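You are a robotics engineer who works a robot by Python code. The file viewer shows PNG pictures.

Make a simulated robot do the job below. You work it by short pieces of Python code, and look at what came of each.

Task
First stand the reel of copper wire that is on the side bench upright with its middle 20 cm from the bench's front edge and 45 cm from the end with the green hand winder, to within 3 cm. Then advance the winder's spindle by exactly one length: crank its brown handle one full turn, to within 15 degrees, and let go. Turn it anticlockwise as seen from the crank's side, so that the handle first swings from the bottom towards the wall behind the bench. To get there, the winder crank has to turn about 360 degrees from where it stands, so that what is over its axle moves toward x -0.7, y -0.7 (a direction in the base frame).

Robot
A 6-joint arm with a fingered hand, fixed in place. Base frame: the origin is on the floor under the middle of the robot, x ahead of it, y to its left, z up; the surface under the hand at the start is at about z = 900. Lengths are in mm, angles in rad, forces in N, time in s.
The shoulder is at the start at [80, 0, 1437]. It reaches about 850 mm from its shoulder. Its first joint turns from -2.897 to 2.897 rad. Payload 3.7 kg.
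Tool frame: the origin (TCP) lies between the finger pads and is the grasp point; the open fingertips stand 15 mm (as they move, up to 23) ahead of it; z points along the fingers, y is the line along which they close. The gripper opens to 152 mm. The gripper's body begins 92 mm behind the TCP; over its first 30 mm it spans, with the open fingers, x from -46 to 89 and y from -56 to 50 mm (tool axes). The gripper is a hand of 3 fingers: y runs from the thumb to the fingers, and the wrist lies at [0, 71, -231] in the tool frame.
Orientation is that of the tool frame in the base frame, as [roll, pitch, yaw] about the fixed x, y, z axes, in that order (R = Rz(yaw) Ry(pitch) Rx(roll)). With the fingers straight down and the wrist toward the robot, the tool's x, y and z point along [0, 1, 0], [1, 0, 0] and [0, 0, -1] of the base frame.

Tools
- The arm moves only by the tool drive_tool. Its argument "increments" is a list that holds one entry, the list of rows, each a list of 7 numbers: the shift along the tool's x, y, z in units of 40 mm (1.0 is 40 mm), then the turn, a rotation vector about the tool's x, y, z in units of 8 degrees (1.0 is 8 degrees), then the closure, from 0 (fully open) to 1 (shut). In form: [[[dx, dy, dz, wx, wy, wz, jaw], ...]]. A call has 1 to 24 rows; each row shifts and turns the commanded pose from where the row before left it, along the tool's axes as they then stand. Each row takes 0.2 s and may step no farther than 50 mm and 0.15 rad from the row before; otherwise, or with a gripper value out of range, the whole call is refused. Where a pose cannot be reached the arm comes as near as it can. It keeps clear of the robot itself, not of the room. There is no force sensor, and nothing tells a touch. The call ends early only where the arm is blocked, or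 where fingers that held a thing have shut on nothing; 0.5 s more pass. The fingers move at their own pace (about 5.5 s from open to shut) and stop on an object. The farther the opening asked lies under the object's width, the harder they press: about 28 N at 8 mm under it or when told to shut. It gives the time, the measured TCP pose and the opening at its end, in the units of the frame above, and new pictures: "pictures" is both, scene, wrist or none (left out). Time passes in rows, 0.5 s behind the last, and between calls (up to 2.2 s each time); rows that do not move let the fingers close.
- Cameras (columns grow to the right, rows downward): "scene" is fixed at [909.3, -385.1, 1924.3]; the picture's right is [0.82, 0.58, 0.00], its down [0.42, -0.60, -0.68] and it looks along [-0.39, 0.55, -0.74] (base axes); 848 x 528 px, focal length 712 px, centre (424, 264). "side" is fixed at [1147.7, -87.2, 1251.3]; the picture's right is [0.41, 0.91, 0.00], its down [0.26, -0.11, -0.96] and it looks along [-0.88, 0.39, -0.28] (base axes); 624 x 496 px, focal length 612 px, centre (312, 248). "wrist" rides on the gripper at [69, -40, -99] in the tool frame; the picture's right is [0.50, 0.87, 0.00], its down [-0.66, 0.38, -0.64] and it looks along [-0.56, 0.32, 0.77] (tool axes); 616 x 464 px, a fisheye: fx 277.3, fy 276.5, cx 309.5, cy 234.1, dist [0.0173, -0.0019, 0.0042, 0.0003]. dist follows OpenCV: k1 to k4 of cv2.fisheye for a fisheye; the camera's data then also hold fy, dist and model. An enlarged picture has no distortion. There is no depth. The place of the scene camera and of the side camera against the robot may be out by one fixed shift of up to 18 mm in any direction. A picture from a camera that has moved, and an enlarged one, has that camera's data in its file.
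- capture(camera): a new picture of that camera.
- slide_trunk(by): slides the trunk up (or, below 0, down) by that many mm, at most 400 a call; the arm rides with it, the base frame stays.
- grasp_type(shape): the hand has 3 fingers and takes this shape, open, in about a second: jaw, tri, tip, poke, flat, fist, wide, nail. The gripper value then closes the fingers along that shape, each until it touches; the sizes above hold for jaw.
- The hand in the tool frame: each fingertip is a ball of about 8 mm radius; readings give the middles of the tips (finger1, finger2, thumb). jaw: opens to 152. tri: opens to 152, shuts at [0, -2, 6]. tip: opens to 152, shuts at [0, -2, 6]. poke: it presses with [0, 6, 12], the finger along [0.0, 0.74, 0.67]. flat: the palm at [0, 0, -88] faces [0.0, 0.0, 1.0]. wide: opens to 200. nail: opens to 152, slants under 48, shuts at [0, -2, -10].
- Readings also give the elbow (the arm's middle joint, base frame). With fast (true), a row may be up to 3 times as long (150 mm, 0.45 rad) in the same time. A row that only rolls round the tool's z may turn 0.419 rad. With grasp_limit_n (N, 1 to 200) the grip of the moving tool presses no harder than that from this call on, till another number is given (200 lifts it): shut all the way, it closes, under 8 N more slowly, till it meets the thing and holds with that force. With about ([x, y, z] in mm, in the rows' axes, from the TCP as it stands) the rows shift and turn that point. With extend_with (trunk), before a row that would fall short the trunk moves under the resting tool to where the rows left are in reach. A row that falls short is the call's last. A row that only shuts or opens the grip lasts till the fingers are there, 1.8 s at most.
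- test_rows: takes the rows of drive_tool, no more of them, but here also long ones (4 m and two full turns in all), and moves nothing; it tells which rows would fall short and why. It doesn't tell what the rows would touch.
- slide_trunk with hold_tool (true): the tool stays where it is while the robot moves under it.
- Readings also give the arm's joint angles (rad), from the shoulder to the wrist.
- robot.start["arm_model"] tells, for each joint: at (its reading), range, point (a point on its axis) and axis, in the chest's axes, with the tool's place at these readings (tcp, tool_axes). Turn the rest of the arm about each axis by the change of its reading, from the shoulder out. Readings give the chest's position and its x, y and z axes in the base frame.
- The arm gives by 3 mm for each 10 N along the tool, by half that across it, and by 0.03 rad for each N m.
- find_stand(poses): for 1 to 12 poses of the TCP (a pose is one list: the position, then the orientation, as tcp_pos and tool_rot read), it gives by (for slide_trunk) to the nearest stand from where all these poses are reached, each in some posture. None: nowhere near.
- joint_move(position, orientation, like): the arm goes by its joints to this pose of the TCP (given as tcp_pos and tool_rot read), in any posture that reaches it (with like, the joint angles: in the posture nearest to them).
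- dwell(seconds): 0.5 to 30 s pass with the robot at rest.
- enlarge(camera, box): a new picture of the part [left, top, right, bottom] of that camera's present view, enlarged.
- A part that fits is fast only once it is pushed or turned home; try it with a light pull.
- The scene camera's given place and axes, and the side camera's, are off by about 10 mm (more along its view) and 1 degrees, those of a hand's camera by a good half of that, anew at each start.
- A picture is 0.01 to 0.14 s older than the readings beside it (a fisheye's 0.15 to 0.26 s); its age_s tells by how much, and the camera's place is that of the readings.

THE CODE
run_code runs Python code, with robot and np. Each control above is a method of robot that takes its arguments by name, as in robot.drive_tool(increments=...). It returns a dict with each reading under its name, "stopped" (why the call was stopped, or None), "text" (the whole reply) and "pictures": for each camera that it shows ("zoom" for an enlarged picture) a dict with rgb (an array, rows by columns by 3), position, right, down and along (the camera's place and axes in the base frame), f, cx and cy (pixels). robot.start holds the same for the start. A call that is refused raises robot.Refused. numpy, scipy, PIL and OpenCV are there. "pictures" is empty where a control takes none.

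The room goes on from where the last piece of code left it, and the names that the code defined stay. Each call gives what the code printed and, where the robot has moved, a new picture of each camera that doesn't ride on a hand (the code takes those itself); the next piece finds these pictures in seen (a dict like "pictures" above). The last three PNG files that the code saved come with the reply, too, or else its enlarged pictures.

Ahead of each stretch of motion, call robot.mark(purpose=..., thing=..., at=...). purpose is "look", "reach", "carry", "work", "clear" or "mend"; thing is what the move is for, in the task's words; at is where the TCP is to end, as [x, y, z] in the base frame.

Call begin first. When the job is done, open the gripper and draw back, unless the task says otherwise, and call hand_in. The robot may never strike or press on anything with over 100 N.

Request:
begin()

```text
The code runs in /workdir/runs/start0.
time_s: 0.0
tcp_pos: [302.5, 516.6, 1118.4]
tool_rot: [-3.141, -0.001, 1.57]
width: 152.0
shape: jaw
fingertips: [[72.9, 41.9, 6.5], [-73.1, 42.4, 6.7], [-0.2, -83.9, 6.4]]
joint angles: [-1.052, 1.203, 0.0, 0.511, 0.665, -2.011, 1.253]
elbow: [242.7, 286.8, 1346.6]
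trunk travel left (down, up): [-797.0, 43.0]
chest position: [0.4, 0.4, 1436.4]
chest axes: [[1.0, 0.0002, 0.0], [-0.0002, 1.0, -0.0002], [0.0, 0.0002, 1.0]]
at 0 s; pictures: scene, side
```

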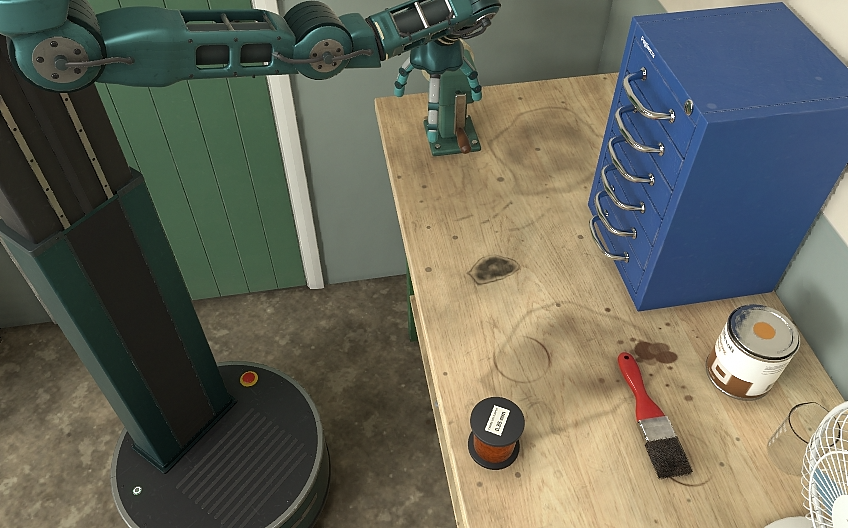

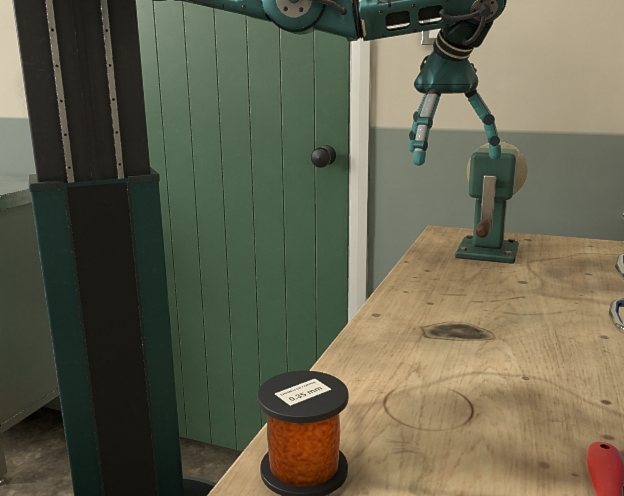

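```python
print({k:v for k,v in robot.start.items() if k not in('pictures',)})
from PIL import Image
import cv2
for c,p in robot.start['pictures'].items():
    print(c,{k:v for k,v in p.items() if k!='rgb'})
w=robot.capture(camera='wrist')
p=w['pictures']['wrist']; print({k:v for k,v in p.items() if k!='rgb'})
W0=p
Image.fromarray(p['rgb']).resize((1232,928),Image.LANCZOS).save('w0.png')
z1=robot.enlarge(camera='scene',box=[360,20,560,180])['pictures']['zoom']
z2=robot.enlarge(camera='side',box=[410,120,570,280])['pictures']['zoom']
Image.fromarray(z1['rgb']).save('z1.png');Image.fromarray(z2['rgb']).save('z2.png')
for z in (z1,z2): print({k:v for k,v in z.items() if k!='rgb'}, z['rgb'].shape)
```

```text
{'stopped': None, 'text': 'time_s: 0.0\ntcp_pos: [302.5, 516.6, 1118.4]\ntool_rot: [-3.141, -0.001, 1.57]\nwidth: 152.0\nshape: jaw\nfingertips: [[72.9, 41.9, 6.5], [-73.1, 42.4, 6.7], [-0.2, -83.9, 6.4]]\njoint angles: [-1.052, 1.203, 0.0, 0.511, 0.665, -2.011, 1.253]\nelbow: [242.7, 286.8, 1346.6]\ntrunk travel left (down, up): [-797.0, 43.0]\nchest position: [0.4, 0.4, 1436.4]\nchest axes: [[1.0, 0.0002, 0.0], [-0.0002, 1.0, -0.0002], [0.0, 0.0002, 1.0]]', 'time_s': 0.0, 'tcp_pos': [302.5, 516.6, 1118.4], 'tool_rot': [-3.141, -0.001, 1.57], 'width': 152.0, 'shape': 'jaw', 'fingertips': [[72.9, 41.9, 6.5], [-73.1, 42.4, 6.7], [-0.2, -83.9, 6.4]], 'joint angles': [-1.052, 1.203, 0.0, 0.511, 0.665, -2.011, 1.253], 'elbow': [242.7, 286.8, 1346.6], 'trunk travel left (down, up)': [-797.0, 43.0], 'chest position': [0.4, 0.4, 1436.4], 'chest axes': [[1.0, 0.0002, 0.0], [-0.0002, 1.0, -0.0002], [0.0, 0.0002, 1.0]], 'arm_model': {'at': [-1.05261, 1.20271, 0.0, 0.51225, 0.6648, -2.0101, 1.25245], 'range': [[-2.86234, 2.86234], [-1.15192, 2.16421], [0.0, 0.0], [0.03491, 2.56563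], [-2.86234, 2.86234], [-2.00713, 0.95993], [-3.00197, 3.00197]], 'point': [[80.0, -0.3, 98.3], [80.0, -0.3, 0.1], [127.3, 82.7, -36.8], [243.9, 287.3, -90.0], [287.5, 363.7, -112.6], [374.7, 516.7, -87.0], [329.7, 516.7, -140.6]], 'axis': [[0.0, 0.0002, -1.0], [0.8688, -0.4952, -0.0001], [0.0, 0.0, 0.0], [0.8688, -0.4952, -0.0001], [0.4901, 0.8597, 0.1439], [0.7277, -0.3126, -0.6105], [-0.6428, 0.0, -0.7661]], 'slides': [False, False, False, False, False, False, False], 'tcp': [304.0, 516.7, -317.6], 'tool_axes': [[-0.0002, 1.0, 0.0002], [1.0, 0.0002, 0.0], [0.0, 0.0002, -1.0]]}}
scene {'position': array([ 909.3, -385.1, 1924.3]), 'right': array([0.8173, 0.5762, 0.    ]), 'down': array([ 0.4249, -0.6027, -0.6755]), 'along': array([-0.3892,  0.5521, -0.7374]), 'f': 712.4, 'cx': 424.0, 'cy': 264.0, 'age_s': 0.036}
wrist {'position': array([ 263.2,  586.6, 1219. ]), 'right': array([ 8.655e-01,  5.009e-01, -3.000e-04]), 'down': array([ 0.3833, -0.662 ,  0.6441]), 'along': array([ 0.3224, -0.5576, -0.765 ]), 'f': 277.3, 'cx': 309.5, 'cy': 234.1, 'fy': 276.5, 'dist': array([ 0.0173, -0.0019,  0.0042,  0.0003]), 'model': 'fisheye', 'age_s': 0.211}
side {'position': array([1147.7,  -87.2, 1251.3]), 'right': array([0.405 , 0.9143, 0.    ]), 'down': array([ 0.2575, -0.114 , -0.9595]), 'along': array([-0.8773,  0.3886, -0.2816]), 'f': 611.9, 'cx': 312.0, 'cy': 248.0, 'age_s': 0.018}
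{'position': array([ 263.2,  586.6, 1219. ]), 'right': array([ 8.655e-01,  5.009e-01, -3.000e-04]), 'down': array([ 0.3833, -0.662 ,  0.6441]), 'along': array([ 0.3224, -0.5576, -0.765 ]), 'f': 277.3, 'cx': 309.5, 'cy': 234.1, 'fy': 276.5, 'dist': array([ 0.0173, -0.0019,  0.0042,  0.0003]), 'model': 'fisheye', 'age_s': 0.211}
{'position': array([ 909.3, -385.1, 1924.3]), 'right': array([0.8173, 0.5762, 0.    ]), 'down': array([ 0.4249, -0.6027, -0.6755]), 'along': array([-0.3892,  0.5521, -0.7374]), 'f': 2350.9, 'cx': 305.2, 'cy': 805.2, 'age_s': 0.036} (528, 848, 3)
{'position': array([1147.7,  -87.2, 1251.3]), 'right': array([0.405 , 0.9143, 0.    ]), 'down': array([ 0.2575, -0.114 , -0.9595]), 'along': array([-0.8773,  0.3886, -0.2816]), 'f': 1896.8, 'cx': -239.8, 'cy': 396.8, 'age_s': 0.018} (496, 624, 3)
at 0 s; pictures: w0.png, z1.png, z2.png
```

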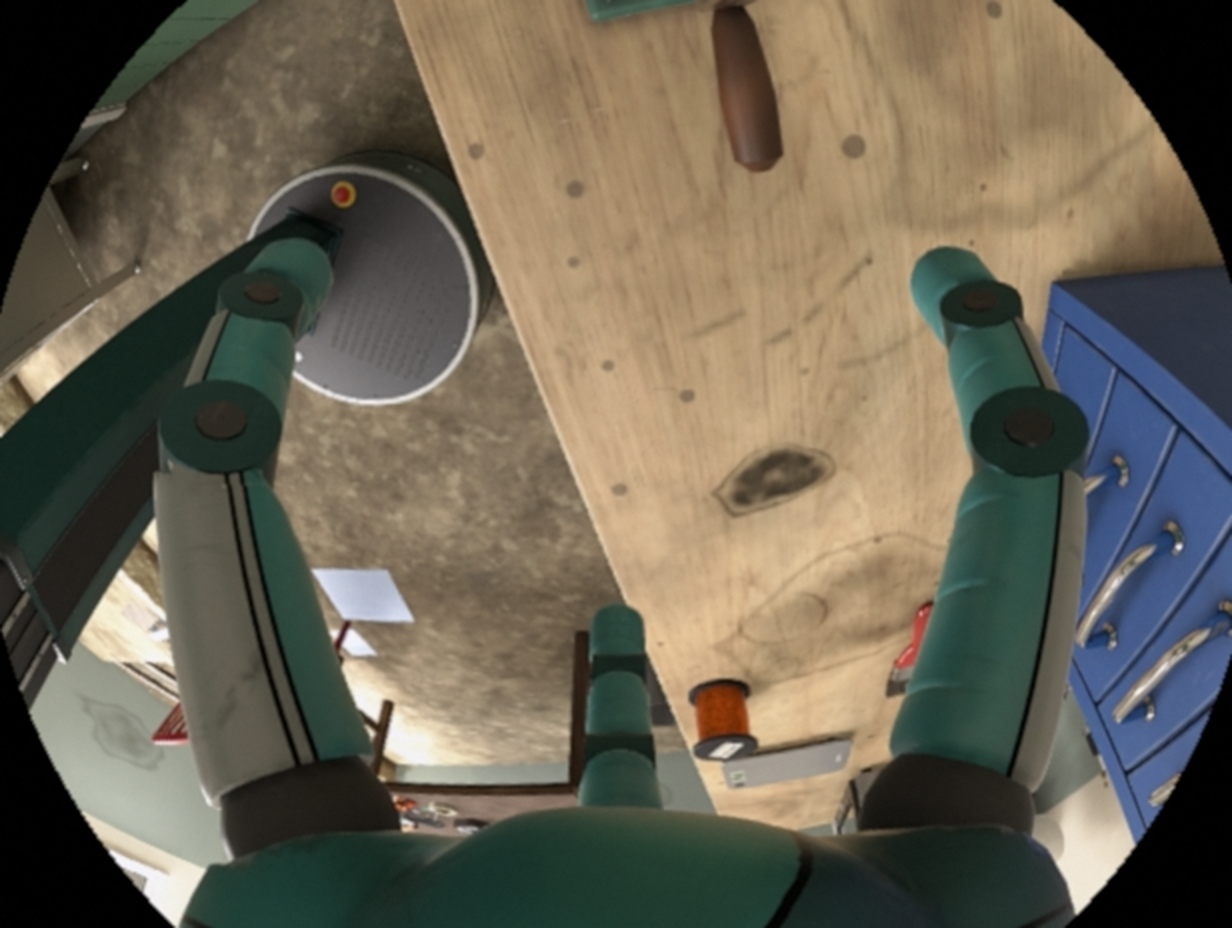

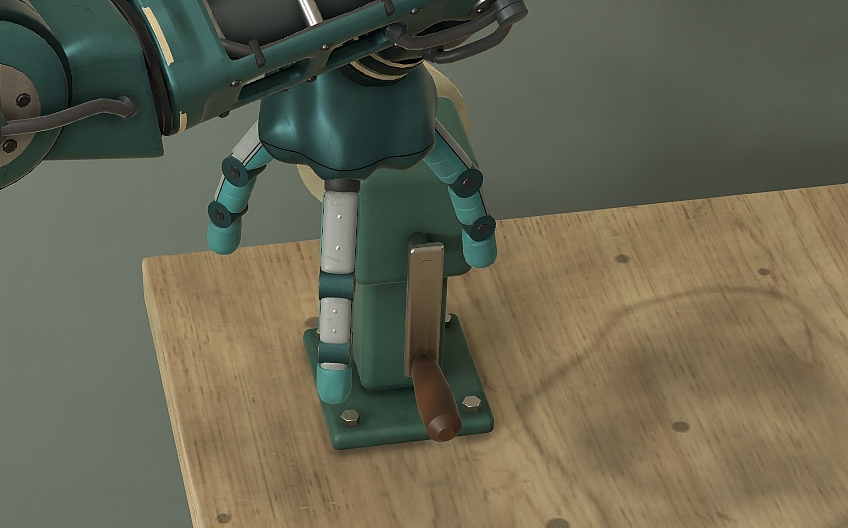

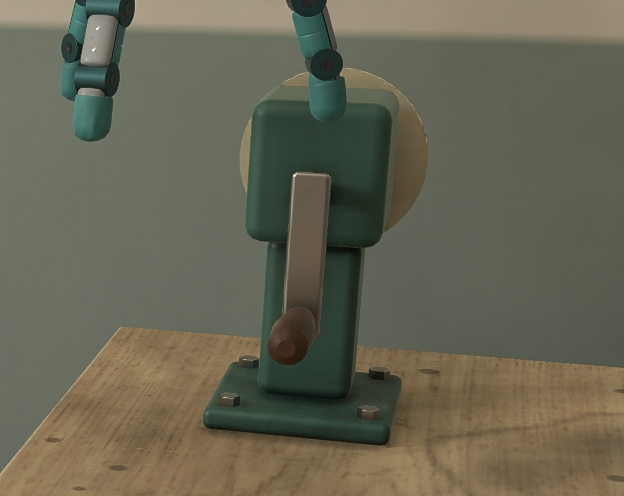

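```python
from scipy.spatial.transform import Rotation as Rot
def ray(c,u,v):
    if c.get('model')=='fisheye':
        K=np.array([[c['f'],0,c['cx']],[0,c['fy'],c['cy']],[0,0,1]])
        x,y=cv2.fisheye.undistortPoints(np.array([[[u,v]]],float),K,np.array(c['dist']))[0,0]
    else:
        x,y=(u-c['cx'])/c['f'],(v-c['cy'])/c['f']
    d=c['right']*x+c['down']*y+c['along']
    return np.array(c['position']),d/np.linalg.norm(d)
def onz(c,u,v,z=900):
    o,d=ray(c,u,v); return o+d*(z-o[2])/d[2]
def proj(c,P):
    q=np.array(P,float)-c['position']; x,y,z=q@c['right'],q@c['down'],q@c['along']
    if c.get('model')=='fisheye':
        r=np.hypot(x,y); th=np.arctan2(r,z); k=c['dist']; td=th*(1+k[0]*th**2+k[1]*th**4+k[2]*th**6+k[3]*th**8)
        return np.array([c['cx']+c['f']*td*x/r,c['cy']+c['fy']*td*y/r])
    return np.array([c['cx']+c['f']*x/z,c['cy']+c['f']*y/z])
def tri(obs):
    A=np.zeros((3,3));b=np.zeros(3);rs=[ray(*o) for o in obs]
    for o,d in rs:
        M=np.eye(3)-np.outer(d,d);A+=M;b+=M@o
    P=np.linalg.solve(A,b)
    return P,[round(float(np.linalg.norm(np.cross(P-o,d))),1) for o,d in rs]
np.set_printoptions(precision=3,suppress=True)
SC=robot.start['pictures']['scene'];SD=robot.start['pictures']['side']
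print('corner',tri([(z1,143,258),(z2,120,327)]),onz(z1,143,258),onz(z2,120,327))
print('handle tip',tri([(z1,444,428),(z2,286,348)]))
print('crank top',tri([(z1,427,245),(z2,312,173)]))
print('edge',onz(SC,458,527),onz(SC,410,258),onz(SC,612,74),onz(SD,215,490),onz(SD,620,240))
R0=Rot.from_euler('xyz',robot.start['tool_rot']).as_matrix();T0=np.array(robot.start['tcp_pos'])
for t in robot.start['fingertips']:
    P=T0+R0@t; print(P,proj(z1,P),proj(z2,P),2*proj(W0,P))
z3=robot.enlarge(camera='scene',box=[426,388,567,476])['pictures']['zoom']
z4=robot.enlarge(camera='side',box=[220,360,390,496])['pictures']['zoom']
z5=robot.enlarge(camera='scene',box=[340,70,740,320])['pictures']['zoom']
for n,z in (('z3',z3),('z4',z4),('z5',z5)): Image.fromarray(z['rgb']).save(n+'.png')
```

```text
corner (array([-63.738, 769.537, 886.599]), [9.4, 9.4]) [-52.008 767.132 900.   ] [ -7.582 720.442 900.   ]
handle tip (array([286.   , 642.526, 967.493]), [8.6, 8.6])
crank top (array([ 236.921,  691.873, 1060.305]), [7.8, 7.8])
edge [708.617 -14.423 900.   ] [336.977 379.023 900.   ] [ 382.042 1204.726  900.   ] [701.495  18.326 900.   ] [ 264.004 1023.023  900.   ]
[ 344.454  589.473 1111.948] [478.279 322.461] [312.855 113.72 ] [939.97 291.19]
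[ 344.838  443.473 1111.602] [334.832 454.814] [ 79.762 130.837] [616.128 630.638]
[ 218.596  516.473 1112.05 ] [227.684 309.065] [66.173 92.915] [291.26  292.787]
at 0 s; pictures: z3.png, z4.png, z5.png
```

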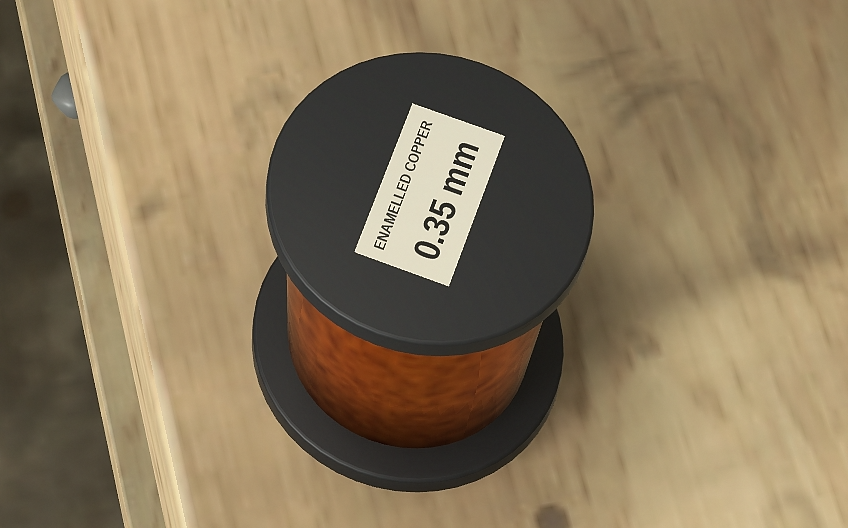

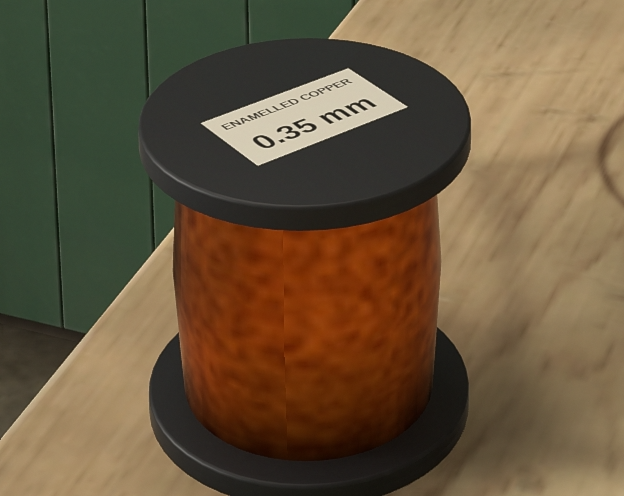

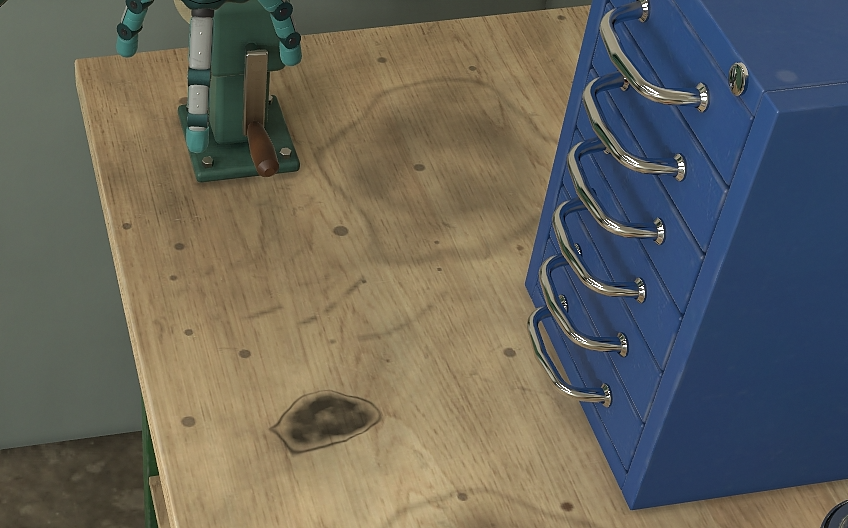

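```python
z6=robot.enlarge(camera='side',box=[340,215,624,400])['pictures']['zoom']
z7=robot.enlarge(camera='side',box=[400,100,510,180])['pictures']['zoom']
z8=robot.enlarge(camera='scene',box=[370,70,511,158])['pictures']['zoom']
Image.fromarray(z6['rgb']).resize((1248,992),Image.LANCZOS).save('z6.png')
for n,z in (('z7',z7),('z8',z8)): Image.fromarray(z['rgb']).save(n+'.png')
for z in (z3,z4,z5,z6,z7,z8): print(z['f'],z['cx'],z['cy'])
```

```text
4274.3 -11.0 -744.0
2231.6 337.5 -408.5
1504.6 179.0 409.7
1344.4 -61.5 117.3
3471.0 -499.2 860.7
4274.3 325.0 1164.0
at 0 s; pictures: z6.png, z7.png, z8.png
```

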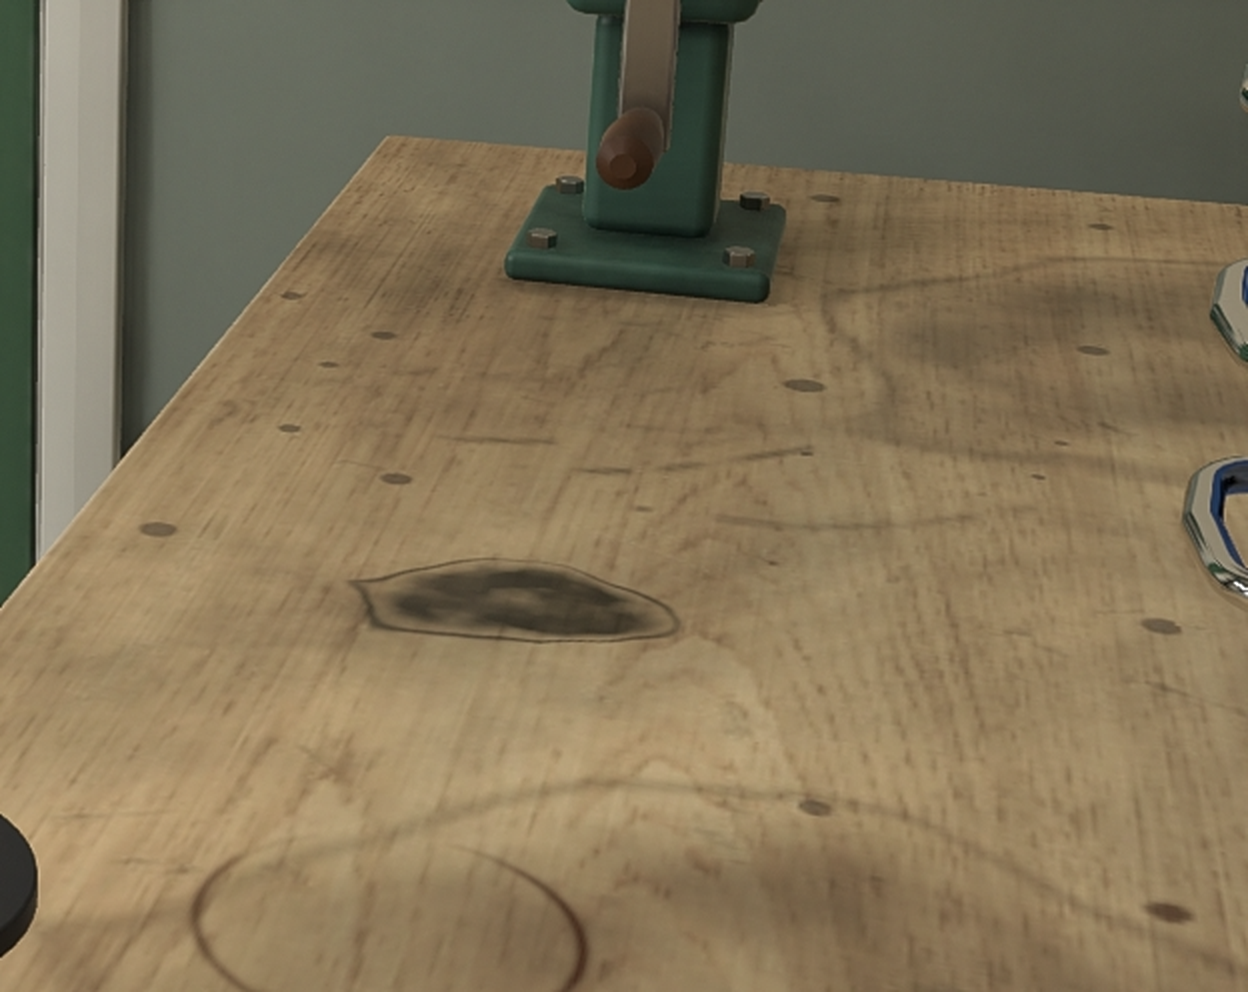

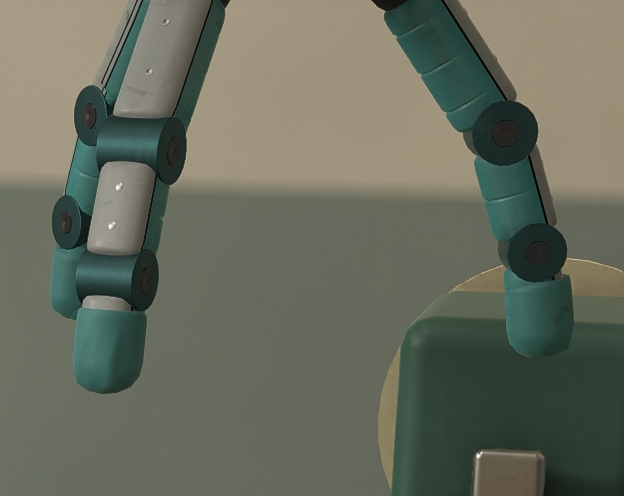

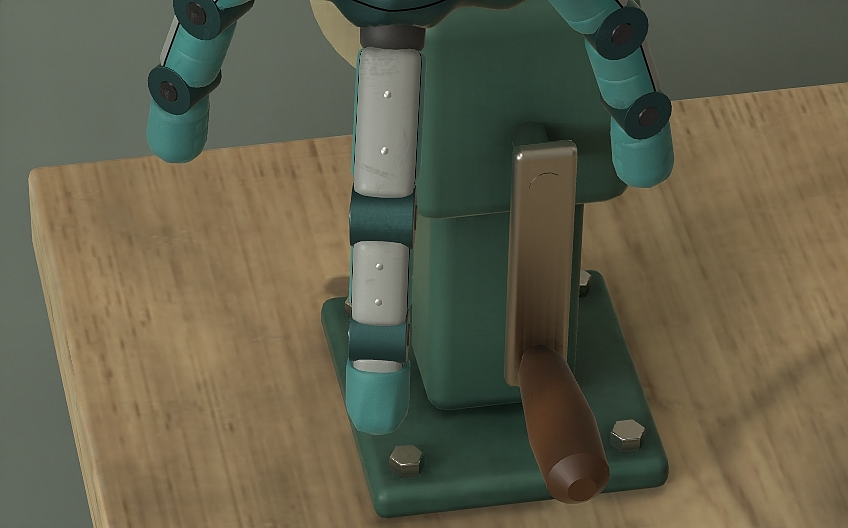

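```python
from scipy.optimize import least_squares
h=lambda u,v:((u+.5)/2-.5,(v+.5)/2-.5)
W0['R']=R0
for z in (z1,z3,z5,z8,SC): z['id']='scene'
for z in (z2,z4,z6,z7,SD): z['id']='side'
W0['id']='wrist'
OBS=[] # name, cam, uv, sigma(px of that picture)
def add(n,c,uv,s): OBS.append((n,c,np.array(uv,float),s))
K={'K1':((126,226),(291,296),(476,151)),'K2':((179.5,246),(383,335),(575,189)),'K3':((173.5,278),(329,365),(573,262)),
'K4':((189,332),(290,428),(608,366)),'K5':((245,353.5),(396,479),(687,396)),'K6':((189,421.5),(158,529),(619,489)),
'K7':((340.5,231),(804,385),(854,147)),'K8':((419,167.5),(1093,350),(994,9)),'K9':((509.5,352.5),(1161,626),None),
'K10':((462,496.5),(815,807),(877,539)),'K11':((567,506.5),(1169,912),None),'K12':((382,60),(825,198),None),'K13':((472.5,68),(1101,227),None),
'Kst':((269,429),(350,581),(713,493))}
for n,(a,b,c) in K.items():
    add(n,z5,a,1);add(n,z6,h(*b),1)
    if c: add(n,W0,h(*c),.6)
add('Kcorner',z8,(30,170),3);add('Kcorner',z6,h(386,136),1.5)
for n,a,b in (('L1',(355,252),(201,122)),('L2',(412,103),(349,68)),('L3',(505,135),(408,106)),('L4',(449,286),(256,166))):
    add(n,z3,a,1.5);add(n,z4,b,1.5)
add('B1',z8,(406,455),2);add('B1',z6,h(542,234),1);add('B2',z8,(628,430),2);add('B2',z6,h(739,252),1)
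add('Htip',z8,(582,488),2);add('Htip',z6,h(622,165),1)
add('Ctop',z8,(546,146),3);add('Ctop',z7,(509,451),3)
FIX={}
for i,(a,b,c) in enumerate((((642,160),(539,330),(948,284)),((377,404),(108,364),(618,630)),((177,136),(80,295),(297,275)))):
    n='F%d'%i;FIX[n]=T0+R0@robot.start['fingertips'][i]
    add(n,z8,a,4);add(n,z7,b,4);add(n,W0,h(*c),3)
CP={'scene':np.zeros(6),'side':np.zeros(6),'wrist':np.zeros(6)}
def cor(c,cp=None):
    p=(cp or CP)[c['id']];d=dict(c)
    t,r=p[:3],p[3:]
    if c['id']=='wrist': t=c['R']@t;r=c['R']@r
    M=Rot.from_rotvec(r).as_matrix()
    d['position']=c['position']+t
    for k in('right','down','along'): d[k]=M@c[k]
    return d
def ba():
    global CP,PT,ZB
    names=sorted({o[0] for o in OBS if o[0] not in FIX})
    x0=[*CP['scene'],*CP['side'],*CP['wrist'],900,0,0,0]
    for n in names: x0+=list(tri([(cor(o[1]),*o[2]) for o in OBS if o[0]==n])[0])
    def un(x):
        cp={'scene':x[:6],'side':x[6:12],'wrist':x[12:18]}
        pt=dict(FIX);pt.update({n:x[22+3*i:25+3*i] for i,n in enumerate(names)})
        return cp,pt
    def f(x):
        cp,pt=un(x);r=[];cc={}
        for n,c,uv,s in OBS:
            if id(c) not in cc: cc[id(c)]=cor(c,cp)
            r+=list((proj(cc[id(c)],pt[n])-uv)/s)
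        sh=x[19:22]
        r+=list((x[:3]-sh)/9)+list(x[3:6]/.015)+list((x[6:9]-sh)/9)+list(x[9:12]/.015)+list(x[12:15]/5)+list(x[15:18]/.009)+list(sh/10)+[(x[18]-900)/5]
        r+=[(pt[n][2]-x[18])/.3 for n in names if n[0]=='K']
        return np.array(r)
    s=least_squares(f,x0,x_scale='jac',loss='soft_l1',f_scale=2)
    CP,PT=un(s.x);ZB=s.x[18]
    r=f(s.x);sd=np.sqrt(np.diag(np.linalg.inv(s.jac.T@s.jac)))
    print('cost',s.cost,len(r)-len(x0),'ZB',ZB,sd[18]);print({k:(v[:3],np.degrees(v[3:])) for k,v in CP.items()})
    for i,o in enumerate(OBS):
        if np.abs(r[2*i:2*i+2]).max()>1.7: print('res',o[0],o[1]['id'],r[2*i:2*i+2])
    for i,n in enumerate(names): print(n,PT[n].round(1),sd[22+3*i:25+3*i].round(1))
ba()
```

```text
cost 393.7090684205664 76 ZB 900.8758455353961 1.386700279166197
{'scene': (array([  0.458,   2.72 , -10.079]), array([-1.247, -0.517, -0.148])), 'side': (array([-9.967,  0.775,  1.5  ]), array([-0.689,  0.093, -0.032])), 'wrist': (array([-3.42 , -1.336, -0.93 ]), array([-0.338,  0.101, -0.46 ]))}
res K12 scene [-102.755    2.533]
res K12 side [ 4.422 -1.823]
res K13 scene [-84.806  -0.226]
res K13 side [1.647 3.653]
B1 [234.2 623.9 918.7] [2.  2.1 1.9]
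B2 [292.9 680.8 919.1] [2.  2.3 1.9]
Ctop [ 279.9  636.9 1062.7] [2.  2.2 1.4]
Htip [333.4 582.4 978.7] [1.5 1.7 1.5]
K1 [213.8 510.9 900.9] [1.2 1.1 1.4]
K10 [650.6 397.7 900.8] [2.3 2.1 1.4]
K11 [728.6 438.4 900.9] [2.6 2.5 1.4]
K12 [192.3 827.5 900.9] [4.  4.  1.4]
K13 [297.2 887.8 901. ] [2.7 3.1 1.4]
K2 [274.1 516.7 900.9] [1.1 1.  1.4]
K3 [294.9 476.8 900.8] [1.1 1.  1.4]
K4 [348.9 424.9 900.9] [1.2 1.2 1.4]
K5 [407.2 431.7 900.9] [1.3 1.2 1.4]
K6 [411.2 334.1 900.9] [1.5 1.5 1.4]
K7 [393.4 626.8 900.9] [1.2 1.3 1.4]
K8 [410.2 757.7 900.8] [1.6 2.  1.4]
K9 [607.6 572.1 900.8] [2.  2.2 1.4]
Kcorner [  1.3 702.1 900.8] [3.  2.7 1.4]
Kst [475.6 367.5 901. ] [1.6 1.5 1.4]
L1 [692.9  72.1 982.1] [3.2 3.1 1.6]
L2 [682.9 115.  981.5] [3.  2.9 1.6]
L3 [706.3 120.1 981.8] [3.1 2.9 1.6]
L4 [716.   77.1 981.8] [3.2 3.1 1.6]
at 0 s; pictures: none, as the robot has not moved
```

```python
OBS=[o for o in OBS if o[0] not in('K12','K13')]
add('K12',z5,(382,60),1);add('K12',z6,h(1101,227),1)
ba()
print('front',[onz(cor(c),*uv,ZB) for c,uv in ((z8,(30,170)),(z8,(108,527)),(z3,(72,0)),(z3,(188,527)),(z6,h(0,610)),(z4,(0,440)),(z4,(358,0)),(W0,h(397,0)),(W0,h(622,595)))])
print('end',[onz(cor(c),*uv,ZB) for c,uv in ((z8,(30,170)),(z8,(847,84)),(z1,(847,184)),(z5,(588,6)),(z6,h(1247,204)))])
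print('base',[onz(cor(c),*uv,ZB) for c,uv in ((z8,(378,518)),(z8,(668,484)),(z6,h(507,278)),(z6,h(765,302)))])
z9=robot.enlarge(camera='side',box=[440,160,544,243])['pictures']['zoom'];z9['id']='side'
Image.fromarray(z9['rgb']).resize((1248,992),Image.LANCZOS).save('z9.png')
z10=robot.enlarge(camera='wrist',box=[290,0,450,120])['pictures']['zoom'];z10['id']='wrist';z10['R']=R0
Image.fromarray(z10['rgb']).save('z10.png')
print({k:v for k,v in z10.items() if k!='rgb'})
```

```text
cost 8.05405103465957 74 ZB 900.7370189329068 1.3730164148210555
{'scene': (array([-4.588,  0.952, -9.501]), array([-1.163, -0.73 , -0.26 ])), 'side': (array([-8.876,  1.418,  0.672]), array([-0.579,  0.071,  0.053])), 'wrist': (array([-3.583, -1.32 , -0.882]), array([-0.366,  0.18 , -0.526]))}
B1 [235.6 623.3 919.5] [1.9 2.  1.8]
B2 [294.3 680.2 920.1] [1.9 2.2 1.8]
Ctop [ 280.5  636.5 1063.1] [2.  2.2 1.4]
Htip [334.  582.4 979.1] [1.5 1.7 1.5]
K1 [214.2 511.1 900.7] [1.2 1.1 1.4]
K10 [650.8 398.5 900.6] [2.2 2.1 1.4]
K11 [728.7 439.5 900.7] [2.5 2.5 1.4]
K12 [285.6 898.3 900.7] [2.5 3.1 1.4]
K2 [274.4 517.  900.8] [1.1 1.  1.4]
K3 [295.2 477.1 900.7] [1.1 1.  1.4]
K4 [349.2 425.3 900.8] [1.2 1.2 1.4]
K5 [407.5 432.1 900.7] [1.3 1.2 1.4]
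K6 [411.5 334.6 900.7] [1.5 1.5 1.4]
K7 [393.6 627.3 900.8] [1.2 1.3 1.4]
K8 [410.3 758.4 900.7] [1.6 1.9 1.4]
K9 [607.6 573.2 900.7] [2.  2.2 1.4]
Kcorner [  2.8 701.9 900.7] [2.9 2.7 1.4]
Kst [475.8 368.1 900.9] [1.6 1.5 1.4]
L1 [691.6  73.3 980.1] [3.1 3.  1.5]
L2 [681.7 116.3 979.6] [3.  2.9 1.5]
L3 [705.2 121.5 979.9] [3.  2.9 1.5]
L4 [714.8  78.4 979.8] [3.2 3.1 1.5]
front [array([  2.769, 701.926, 900.737]), array([157.219, 547.114, 900.737]), array([570.123, 132.582, 900.737]), array([679.237,  23.568, 900.737]), array([447.449, 257.785, 900.737]), array([682.242,  22.54 , 900.737]), array([507.085, 197.302, 900.737]), array([134.442, 572.414, 900.737]), array([482.856, 218.049, 900.737])]
end [array([  2.769, 701.926, 900.737]), array([238.438, 936.36 , 900.737]), array([ 376.487, 1074.347,  900.737]), array([ 430.59 , 1127.009,  900.737]), array([286.755, 989.793, 900.737])]
base [array([234.63 , 607.066, 900.737]), array([310.904, 683.321, 900.737]), array([232.479, 608.661, 900.737]), array([306.403, 685.22 , 900.737])]
{'position': array([ 263.2,  586.6, 1219. ]), 'right': array([ 0.866,  0.501, -0.   ]), 'down': array([ 0.383, -0.662,  0.644]), 'along': array([ 0.322, -0.558, -0.765]), 'f': 733.8, 'cx': 67.4, 'cy': 926.5, 'age_s': 0.211, 'id': 'wrist', 'R': array([[ 0.001,  1.   , -0.001],
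       [ 1.   , -0.001,  0.001],
       [ 0.001, -0.001, -1.   ]])}
at 0 s; pictures: z9.png, z10.png
```

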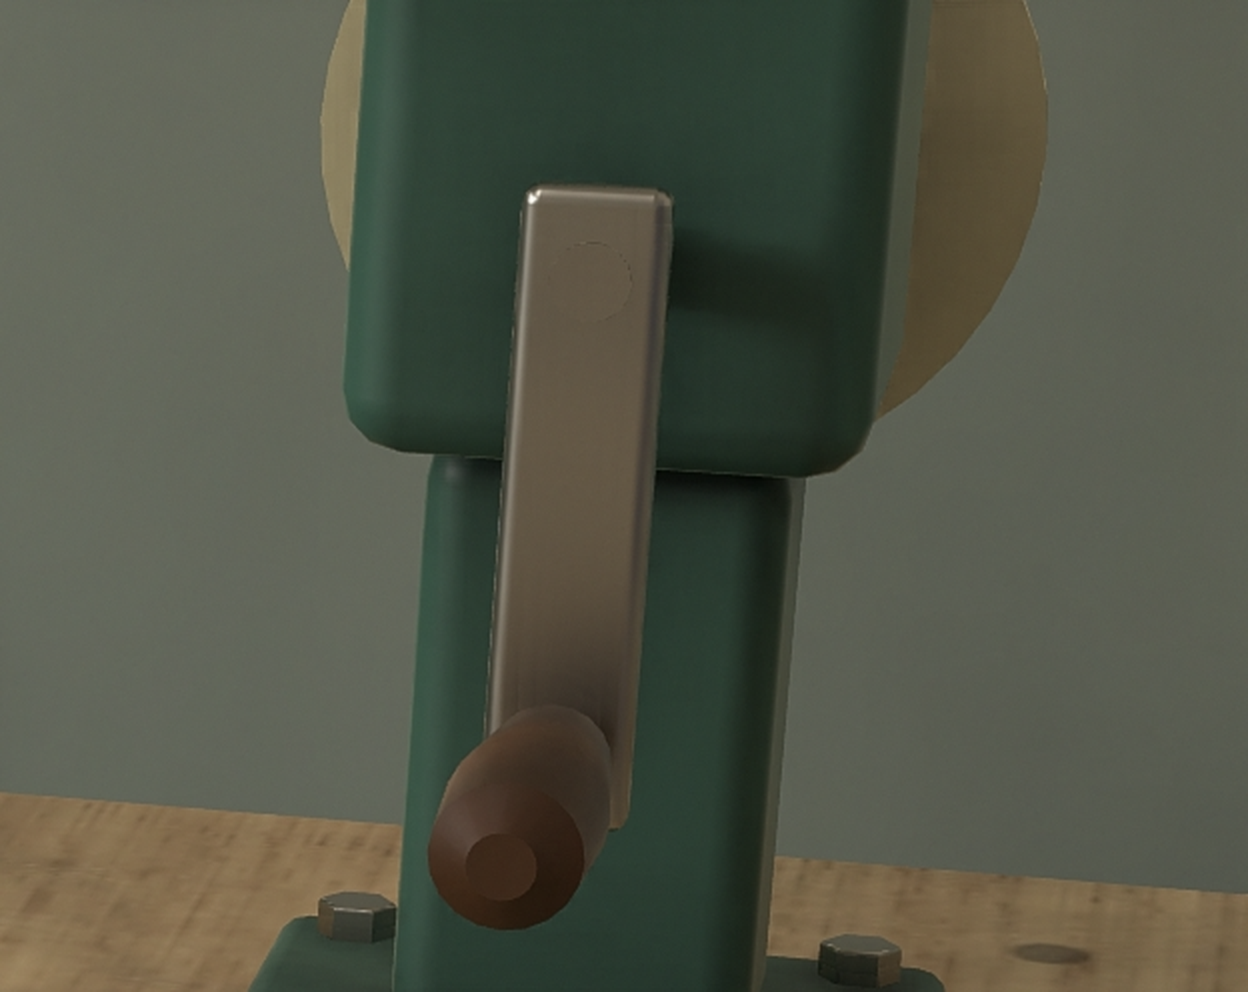

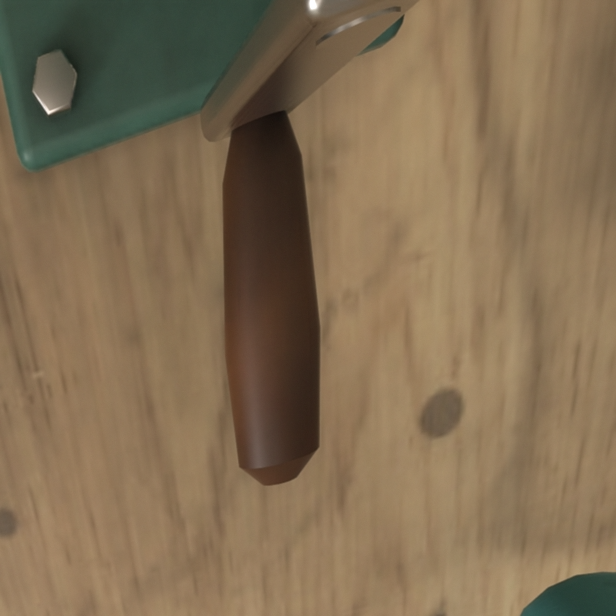

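```python
add('Htip',z9,h(501,866),1.5)
add('Axle',z9,h(591,281),1.5);add('Axle',z8,(544,185),3)
add('B1',z10,(54,82),2)
import io,contextlib
with contextlib.redirect_stdout(io.StringIO()): ba()
A=np.array([1,-1,0])/2**.5;B=np.array([1,1,0])/2**.5;Z=np.array([0,0,1.]);C0=np.array([*PT['Kcorner'][:2],0])
tob=lambda P:np.array([(P-C0)@A,(P-C0)@B,P[2]]).round(1)
frb=lambda a,b,z:C0+a*A+b*B+z*Z
for n in('Htip','Axle','Ctop','B1','B2'):print(n,PT[n],tob(PT[n]))
def onpl(c,uv,P,n):
    o,d=ray(cor(c),*uv);return o+d*((P-o)@n)/(d@n)
print('handle outline',[tob(onpl(z10,uv,PT['Htip'],Z)) for uv in((231,135),(288,115),(223,188),(302,160),(226,350),(320,325),(239,466),(319,446))])
RE=np.mean([PT['L%d'%i] for i in(1,2,3,4)],0);print('reel',RE,tob(RE))
print('flange r',[np.linalg.norm(onpl(z3,uv,RE,Z)-RE) for uv in((266,195),(594,205),(422,52),(440,343))])
d=np.linalg.norm(RE-[0,0,40]-cor(z4)['position']);print('wire dia',(440-173)/z4['f']*d)
print('cabinet',[tob(onz(cor(z5),*uv,ZB)) for uv in((526,288),(633,510))])
AM=robot.start['arm_model'];CH0=np.array(robot.start['chest position'])
def fk(q,ch=CH0,pts=False):
    R=np.eye(3);t=np.zeros(3);P=[]
    for i in range(7):
        p=np.array(AM['point'][i]);P.append(R@p+t+ch)
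        if i==2: continue
        ax=np.array(AM['axis'][i]);Ri=Rot.from_rotvec(ax/np.linalg.norm(ax)*(q[i]-AM['at'][i])).as_matrix()
        t=t+R@(p-Ri@p);R=R@Ri
    out=(R@AM['tcp']+t+ch,R@np.array(AM['tool_axes']).T)
    return (*out,P) if pts else out
IDX=[0,1,3,4,5,6];LO=np.array(AM['range'])[IDX,0];HI=np.array(AM['range'])[IDX,1]
def ik(P,R,q0,ch=CH0):
    def f(x):
        q=np.zeros(7);q[IDX]=x;p,r=fk(q,ch)
        return np.r_[p-P,200*Rot.from_matrix(r@R.T).as_rotvec()]
    s=least_squares(f,np.clip(np.array(q0)[IDX],LO+1e-4,HI-1e-4),bounds=(LO,HI))
    q=np.zeros(7);q[IDX]=s.x;return q,np.linalg.norm(s.fun)
def rows_of(P,R,poses):
    rows=[]
    for p,r,g in poses:
        rows.append([*(R.T@(p-P)/40),*(np.degrees(Rot.from_matrix(R.T@r).as_rotvec())/8),g]);P,R=p,r
    return [[[float(v) for v in r] for r in rows]]
Ryaw=lambda y:Rot.from_euler('xyz',[np.pi,0,np.radians(y)]).as_matrix()
ss=lambda t:t*t*(3-2*t)
RD=Ryaw(-45)
TG=frb(450,200,938);print('target',TG)
P1=np.array([RE[0],RE[1],1118.])
N=24
path1=[(T0+(P1-T0)*ss(i/N),Ryaw(90-135*ss(i/N)),0.22*ss(i/N)) for i in range(1,N+1)]
q=np.array(robot.start['joint angles'])
for p,r,g in path1[1::2]:
    q,e=ik(p,r,q);print(p,q,round(e,1))
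for dz in(-120,-180):
    ch=CH0+[0,0,dz];qq=q
    for p in (np.r_[RE[:2],938],np.r_[RE[:2],990],(np.r_[RE[:2],1040]+TG)/2,TG+[0,0,50],TG,TG+[0,0,90]):
        qq,e=ik(p,RD,qq,ch);print(dz,p,qq,round(e,1),fk(qq,ch,True)[2][3])
print(robot.test_rows(increments=rows_of(T0,R0,path1))['text'])
```

```text
Htip [333.67  583.012 978.33 ] [317.8 149.8 978.3]
Axle [ 282.132  634.772 1049.582] [ 244.7  149.9 1049.6]
Ctop [ 280.558  636.411 1063.152] [ 242.4  150.  1063.2]
B1 [236.479 622.532 920.029] [221.1 109.  920. ]
B2 [294.457 679.994 920.155] [221.4 190.6 920.2]
handle outline [array([247.6, 143.8, 978.3]), array([247.7, 156.5, 978.3]), array([255.7, 141. , 978.3]), array([255.6, 159.1, 978.3]), array([285.7, 138.3, 978.3]), array([286.6, 162.2, 978.3]), array([312.4, 139. , 978.3]), array([313.2, 161. , 978.3])]
reel [698.163  97.505 979.716] [918.8  64.2 979.7]
flange r [np.float64(40.09951134529535), np.float64(39.70196265821744), np.float64(39.23416175065477), np.float64(39.71859046083422)]
wire dia 68.24125809077837
cabinet [array([439.4, 379.3, 900.7]), array([711.9, 381.4, 900.7])]
target [462.687 525.001 938.   ]
[ 310.285  508.354 1118.392] [-1.034  1.194  0.     0.526  0.676 -2.007  1.289] 4.5
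[ 331.808  485.556 1118.37 ] [-0.976  1.153  0.     0.604  0.707 -2.007  1.393] 12.9
[ 364.322  451.116 1118.338] [-0.886  1.046  0.     0.825  0.757 -2.007  1.579] 20.7
[ 405.079  407.946 1118.296] [-0.765  0.902  0.     1.137  0.802 -2.007  1.786] 18.8
[ 451.332  358.954 1118.25 ] [-0.631  0.837  0.     1.3    0.801 -2.007  1.935] 7.3
[ 500.331  307.052 1118.2  ] [-0.495  0.818  0.     1.358  0.764 -1.962  2.055] 0.0
[ 549.331  255.151 1118.15 ] [-0.37   0.825  0.     1.342  0.704 -1.864  2.157] 0.0
[ 595.584  206.159 1118.104] [-0.265  0.856  0.     1.274  0.632 -1.747  2.249] 0.0
[ 636.341  162.988 1118.062] [-0.184  0.906  0.     1.167  0.559 -1.621  2.332] 0.0
[ 668.855  128.549 1118.03 ] [-0.128  0.963  0.     1.041  0.496 -1.5    2.404] 0.0
[ 690.378  105.751 1118.008] [-0.094  1.015  0.     0.928  0.453 -1.405  2.454] 0.0
[ 698.163   97.505 1118.   ] [-0.083  1.037  0.     0.879  0.438 -1.367  2.472] 0.0
-120 [698.163  97.505 938.   ] [-0.083  0.998  0.     0.734  0.461 -1.202  2.389] 0.0 [ 385.144   25.579 1161.041]
-120 [698.163  97.505 990.   ] [-0.083  1.029  0.     0.865  0.44  -1.347  2.462] 0.0 [ 389.799   25.972 1170.595]
-120 [580.425 311.253 989.   ] [-0.526  0.841  0.     1.269  0.167 -1.431  2.917] 0.0 [ 320.642  139.558 1115.189]
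-120 [462.687 525.001 988.   ] [-0.885  1.388  0.     0.035  0.177 -0.762  3.002] 44.0 [ 297.034  264.678 1288.902]
-120 [462.687 525.001 938.   ] [-0.886  1.301  0.     0.035  0.187 -0.648  3.002] 39.7 [ 294.322  262.111 1259.219]
-120 [ 462.687  525.001 1028.   ] [-0.884  1.457  0.     0.035  0.168 -0.845  3.002] 47.1 [ 297.749  265.501 1312.613]
-180 [698.163  97.505 938.   ] [-0.083  1.037  0.     0.879  0.438 -1.367  2.472] 0.0 [ 390.93    26.067 1113.034]
-180 [698.163  97.505 990.   ] [-0.083  1.103  0.     0.936  0.43  -1.478  2.524] 0.0 [ 399.654   26.796 1133.824]
-180 [580.425 311.253 989.   ] [-0.526  0.934  0.     1.32   0.166 -1.572  2.941] 0.0 [ 335.671  148.279 1081.657]
-180 [462.687 525.001 988.   ] [-0.885  1.492  0.     0.035  0.164 -0.884  3.002] 48.4 [ 297.639  265.502 1264.409]
-180 [462.687 525.001 938.   ] [-0.884  1.405  0.     0.035  0.175 -0.784  3.002] 44.9 [ 297.332  264.987 1234.84 ]
-180 [ 462.687  525.001 1028.   ] [-0.886  1.56   0.     0.035  0.155 -0.956  3.002] 50.3 [ 296.522  264.685 1287.801]
would fall short: row 2, 3, 4, 5, 6, 19, 20, 21, 22, 23 (row 2: joint 5 at its end (1 is at the shoulder); short by 8.0 mm and 0.035 rad; another posture of the arm reaches the last pose; with extend_with the robot looks for a place from which the rows are in reach)
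fingertips at the last pose, as now bent (base frame): [[722.0, 17.0, 1114.0], [619.0, 120.0, 1114.0], [760.0, 158.0, 1114.0]]
at 0 s; pictures: scene, side
```

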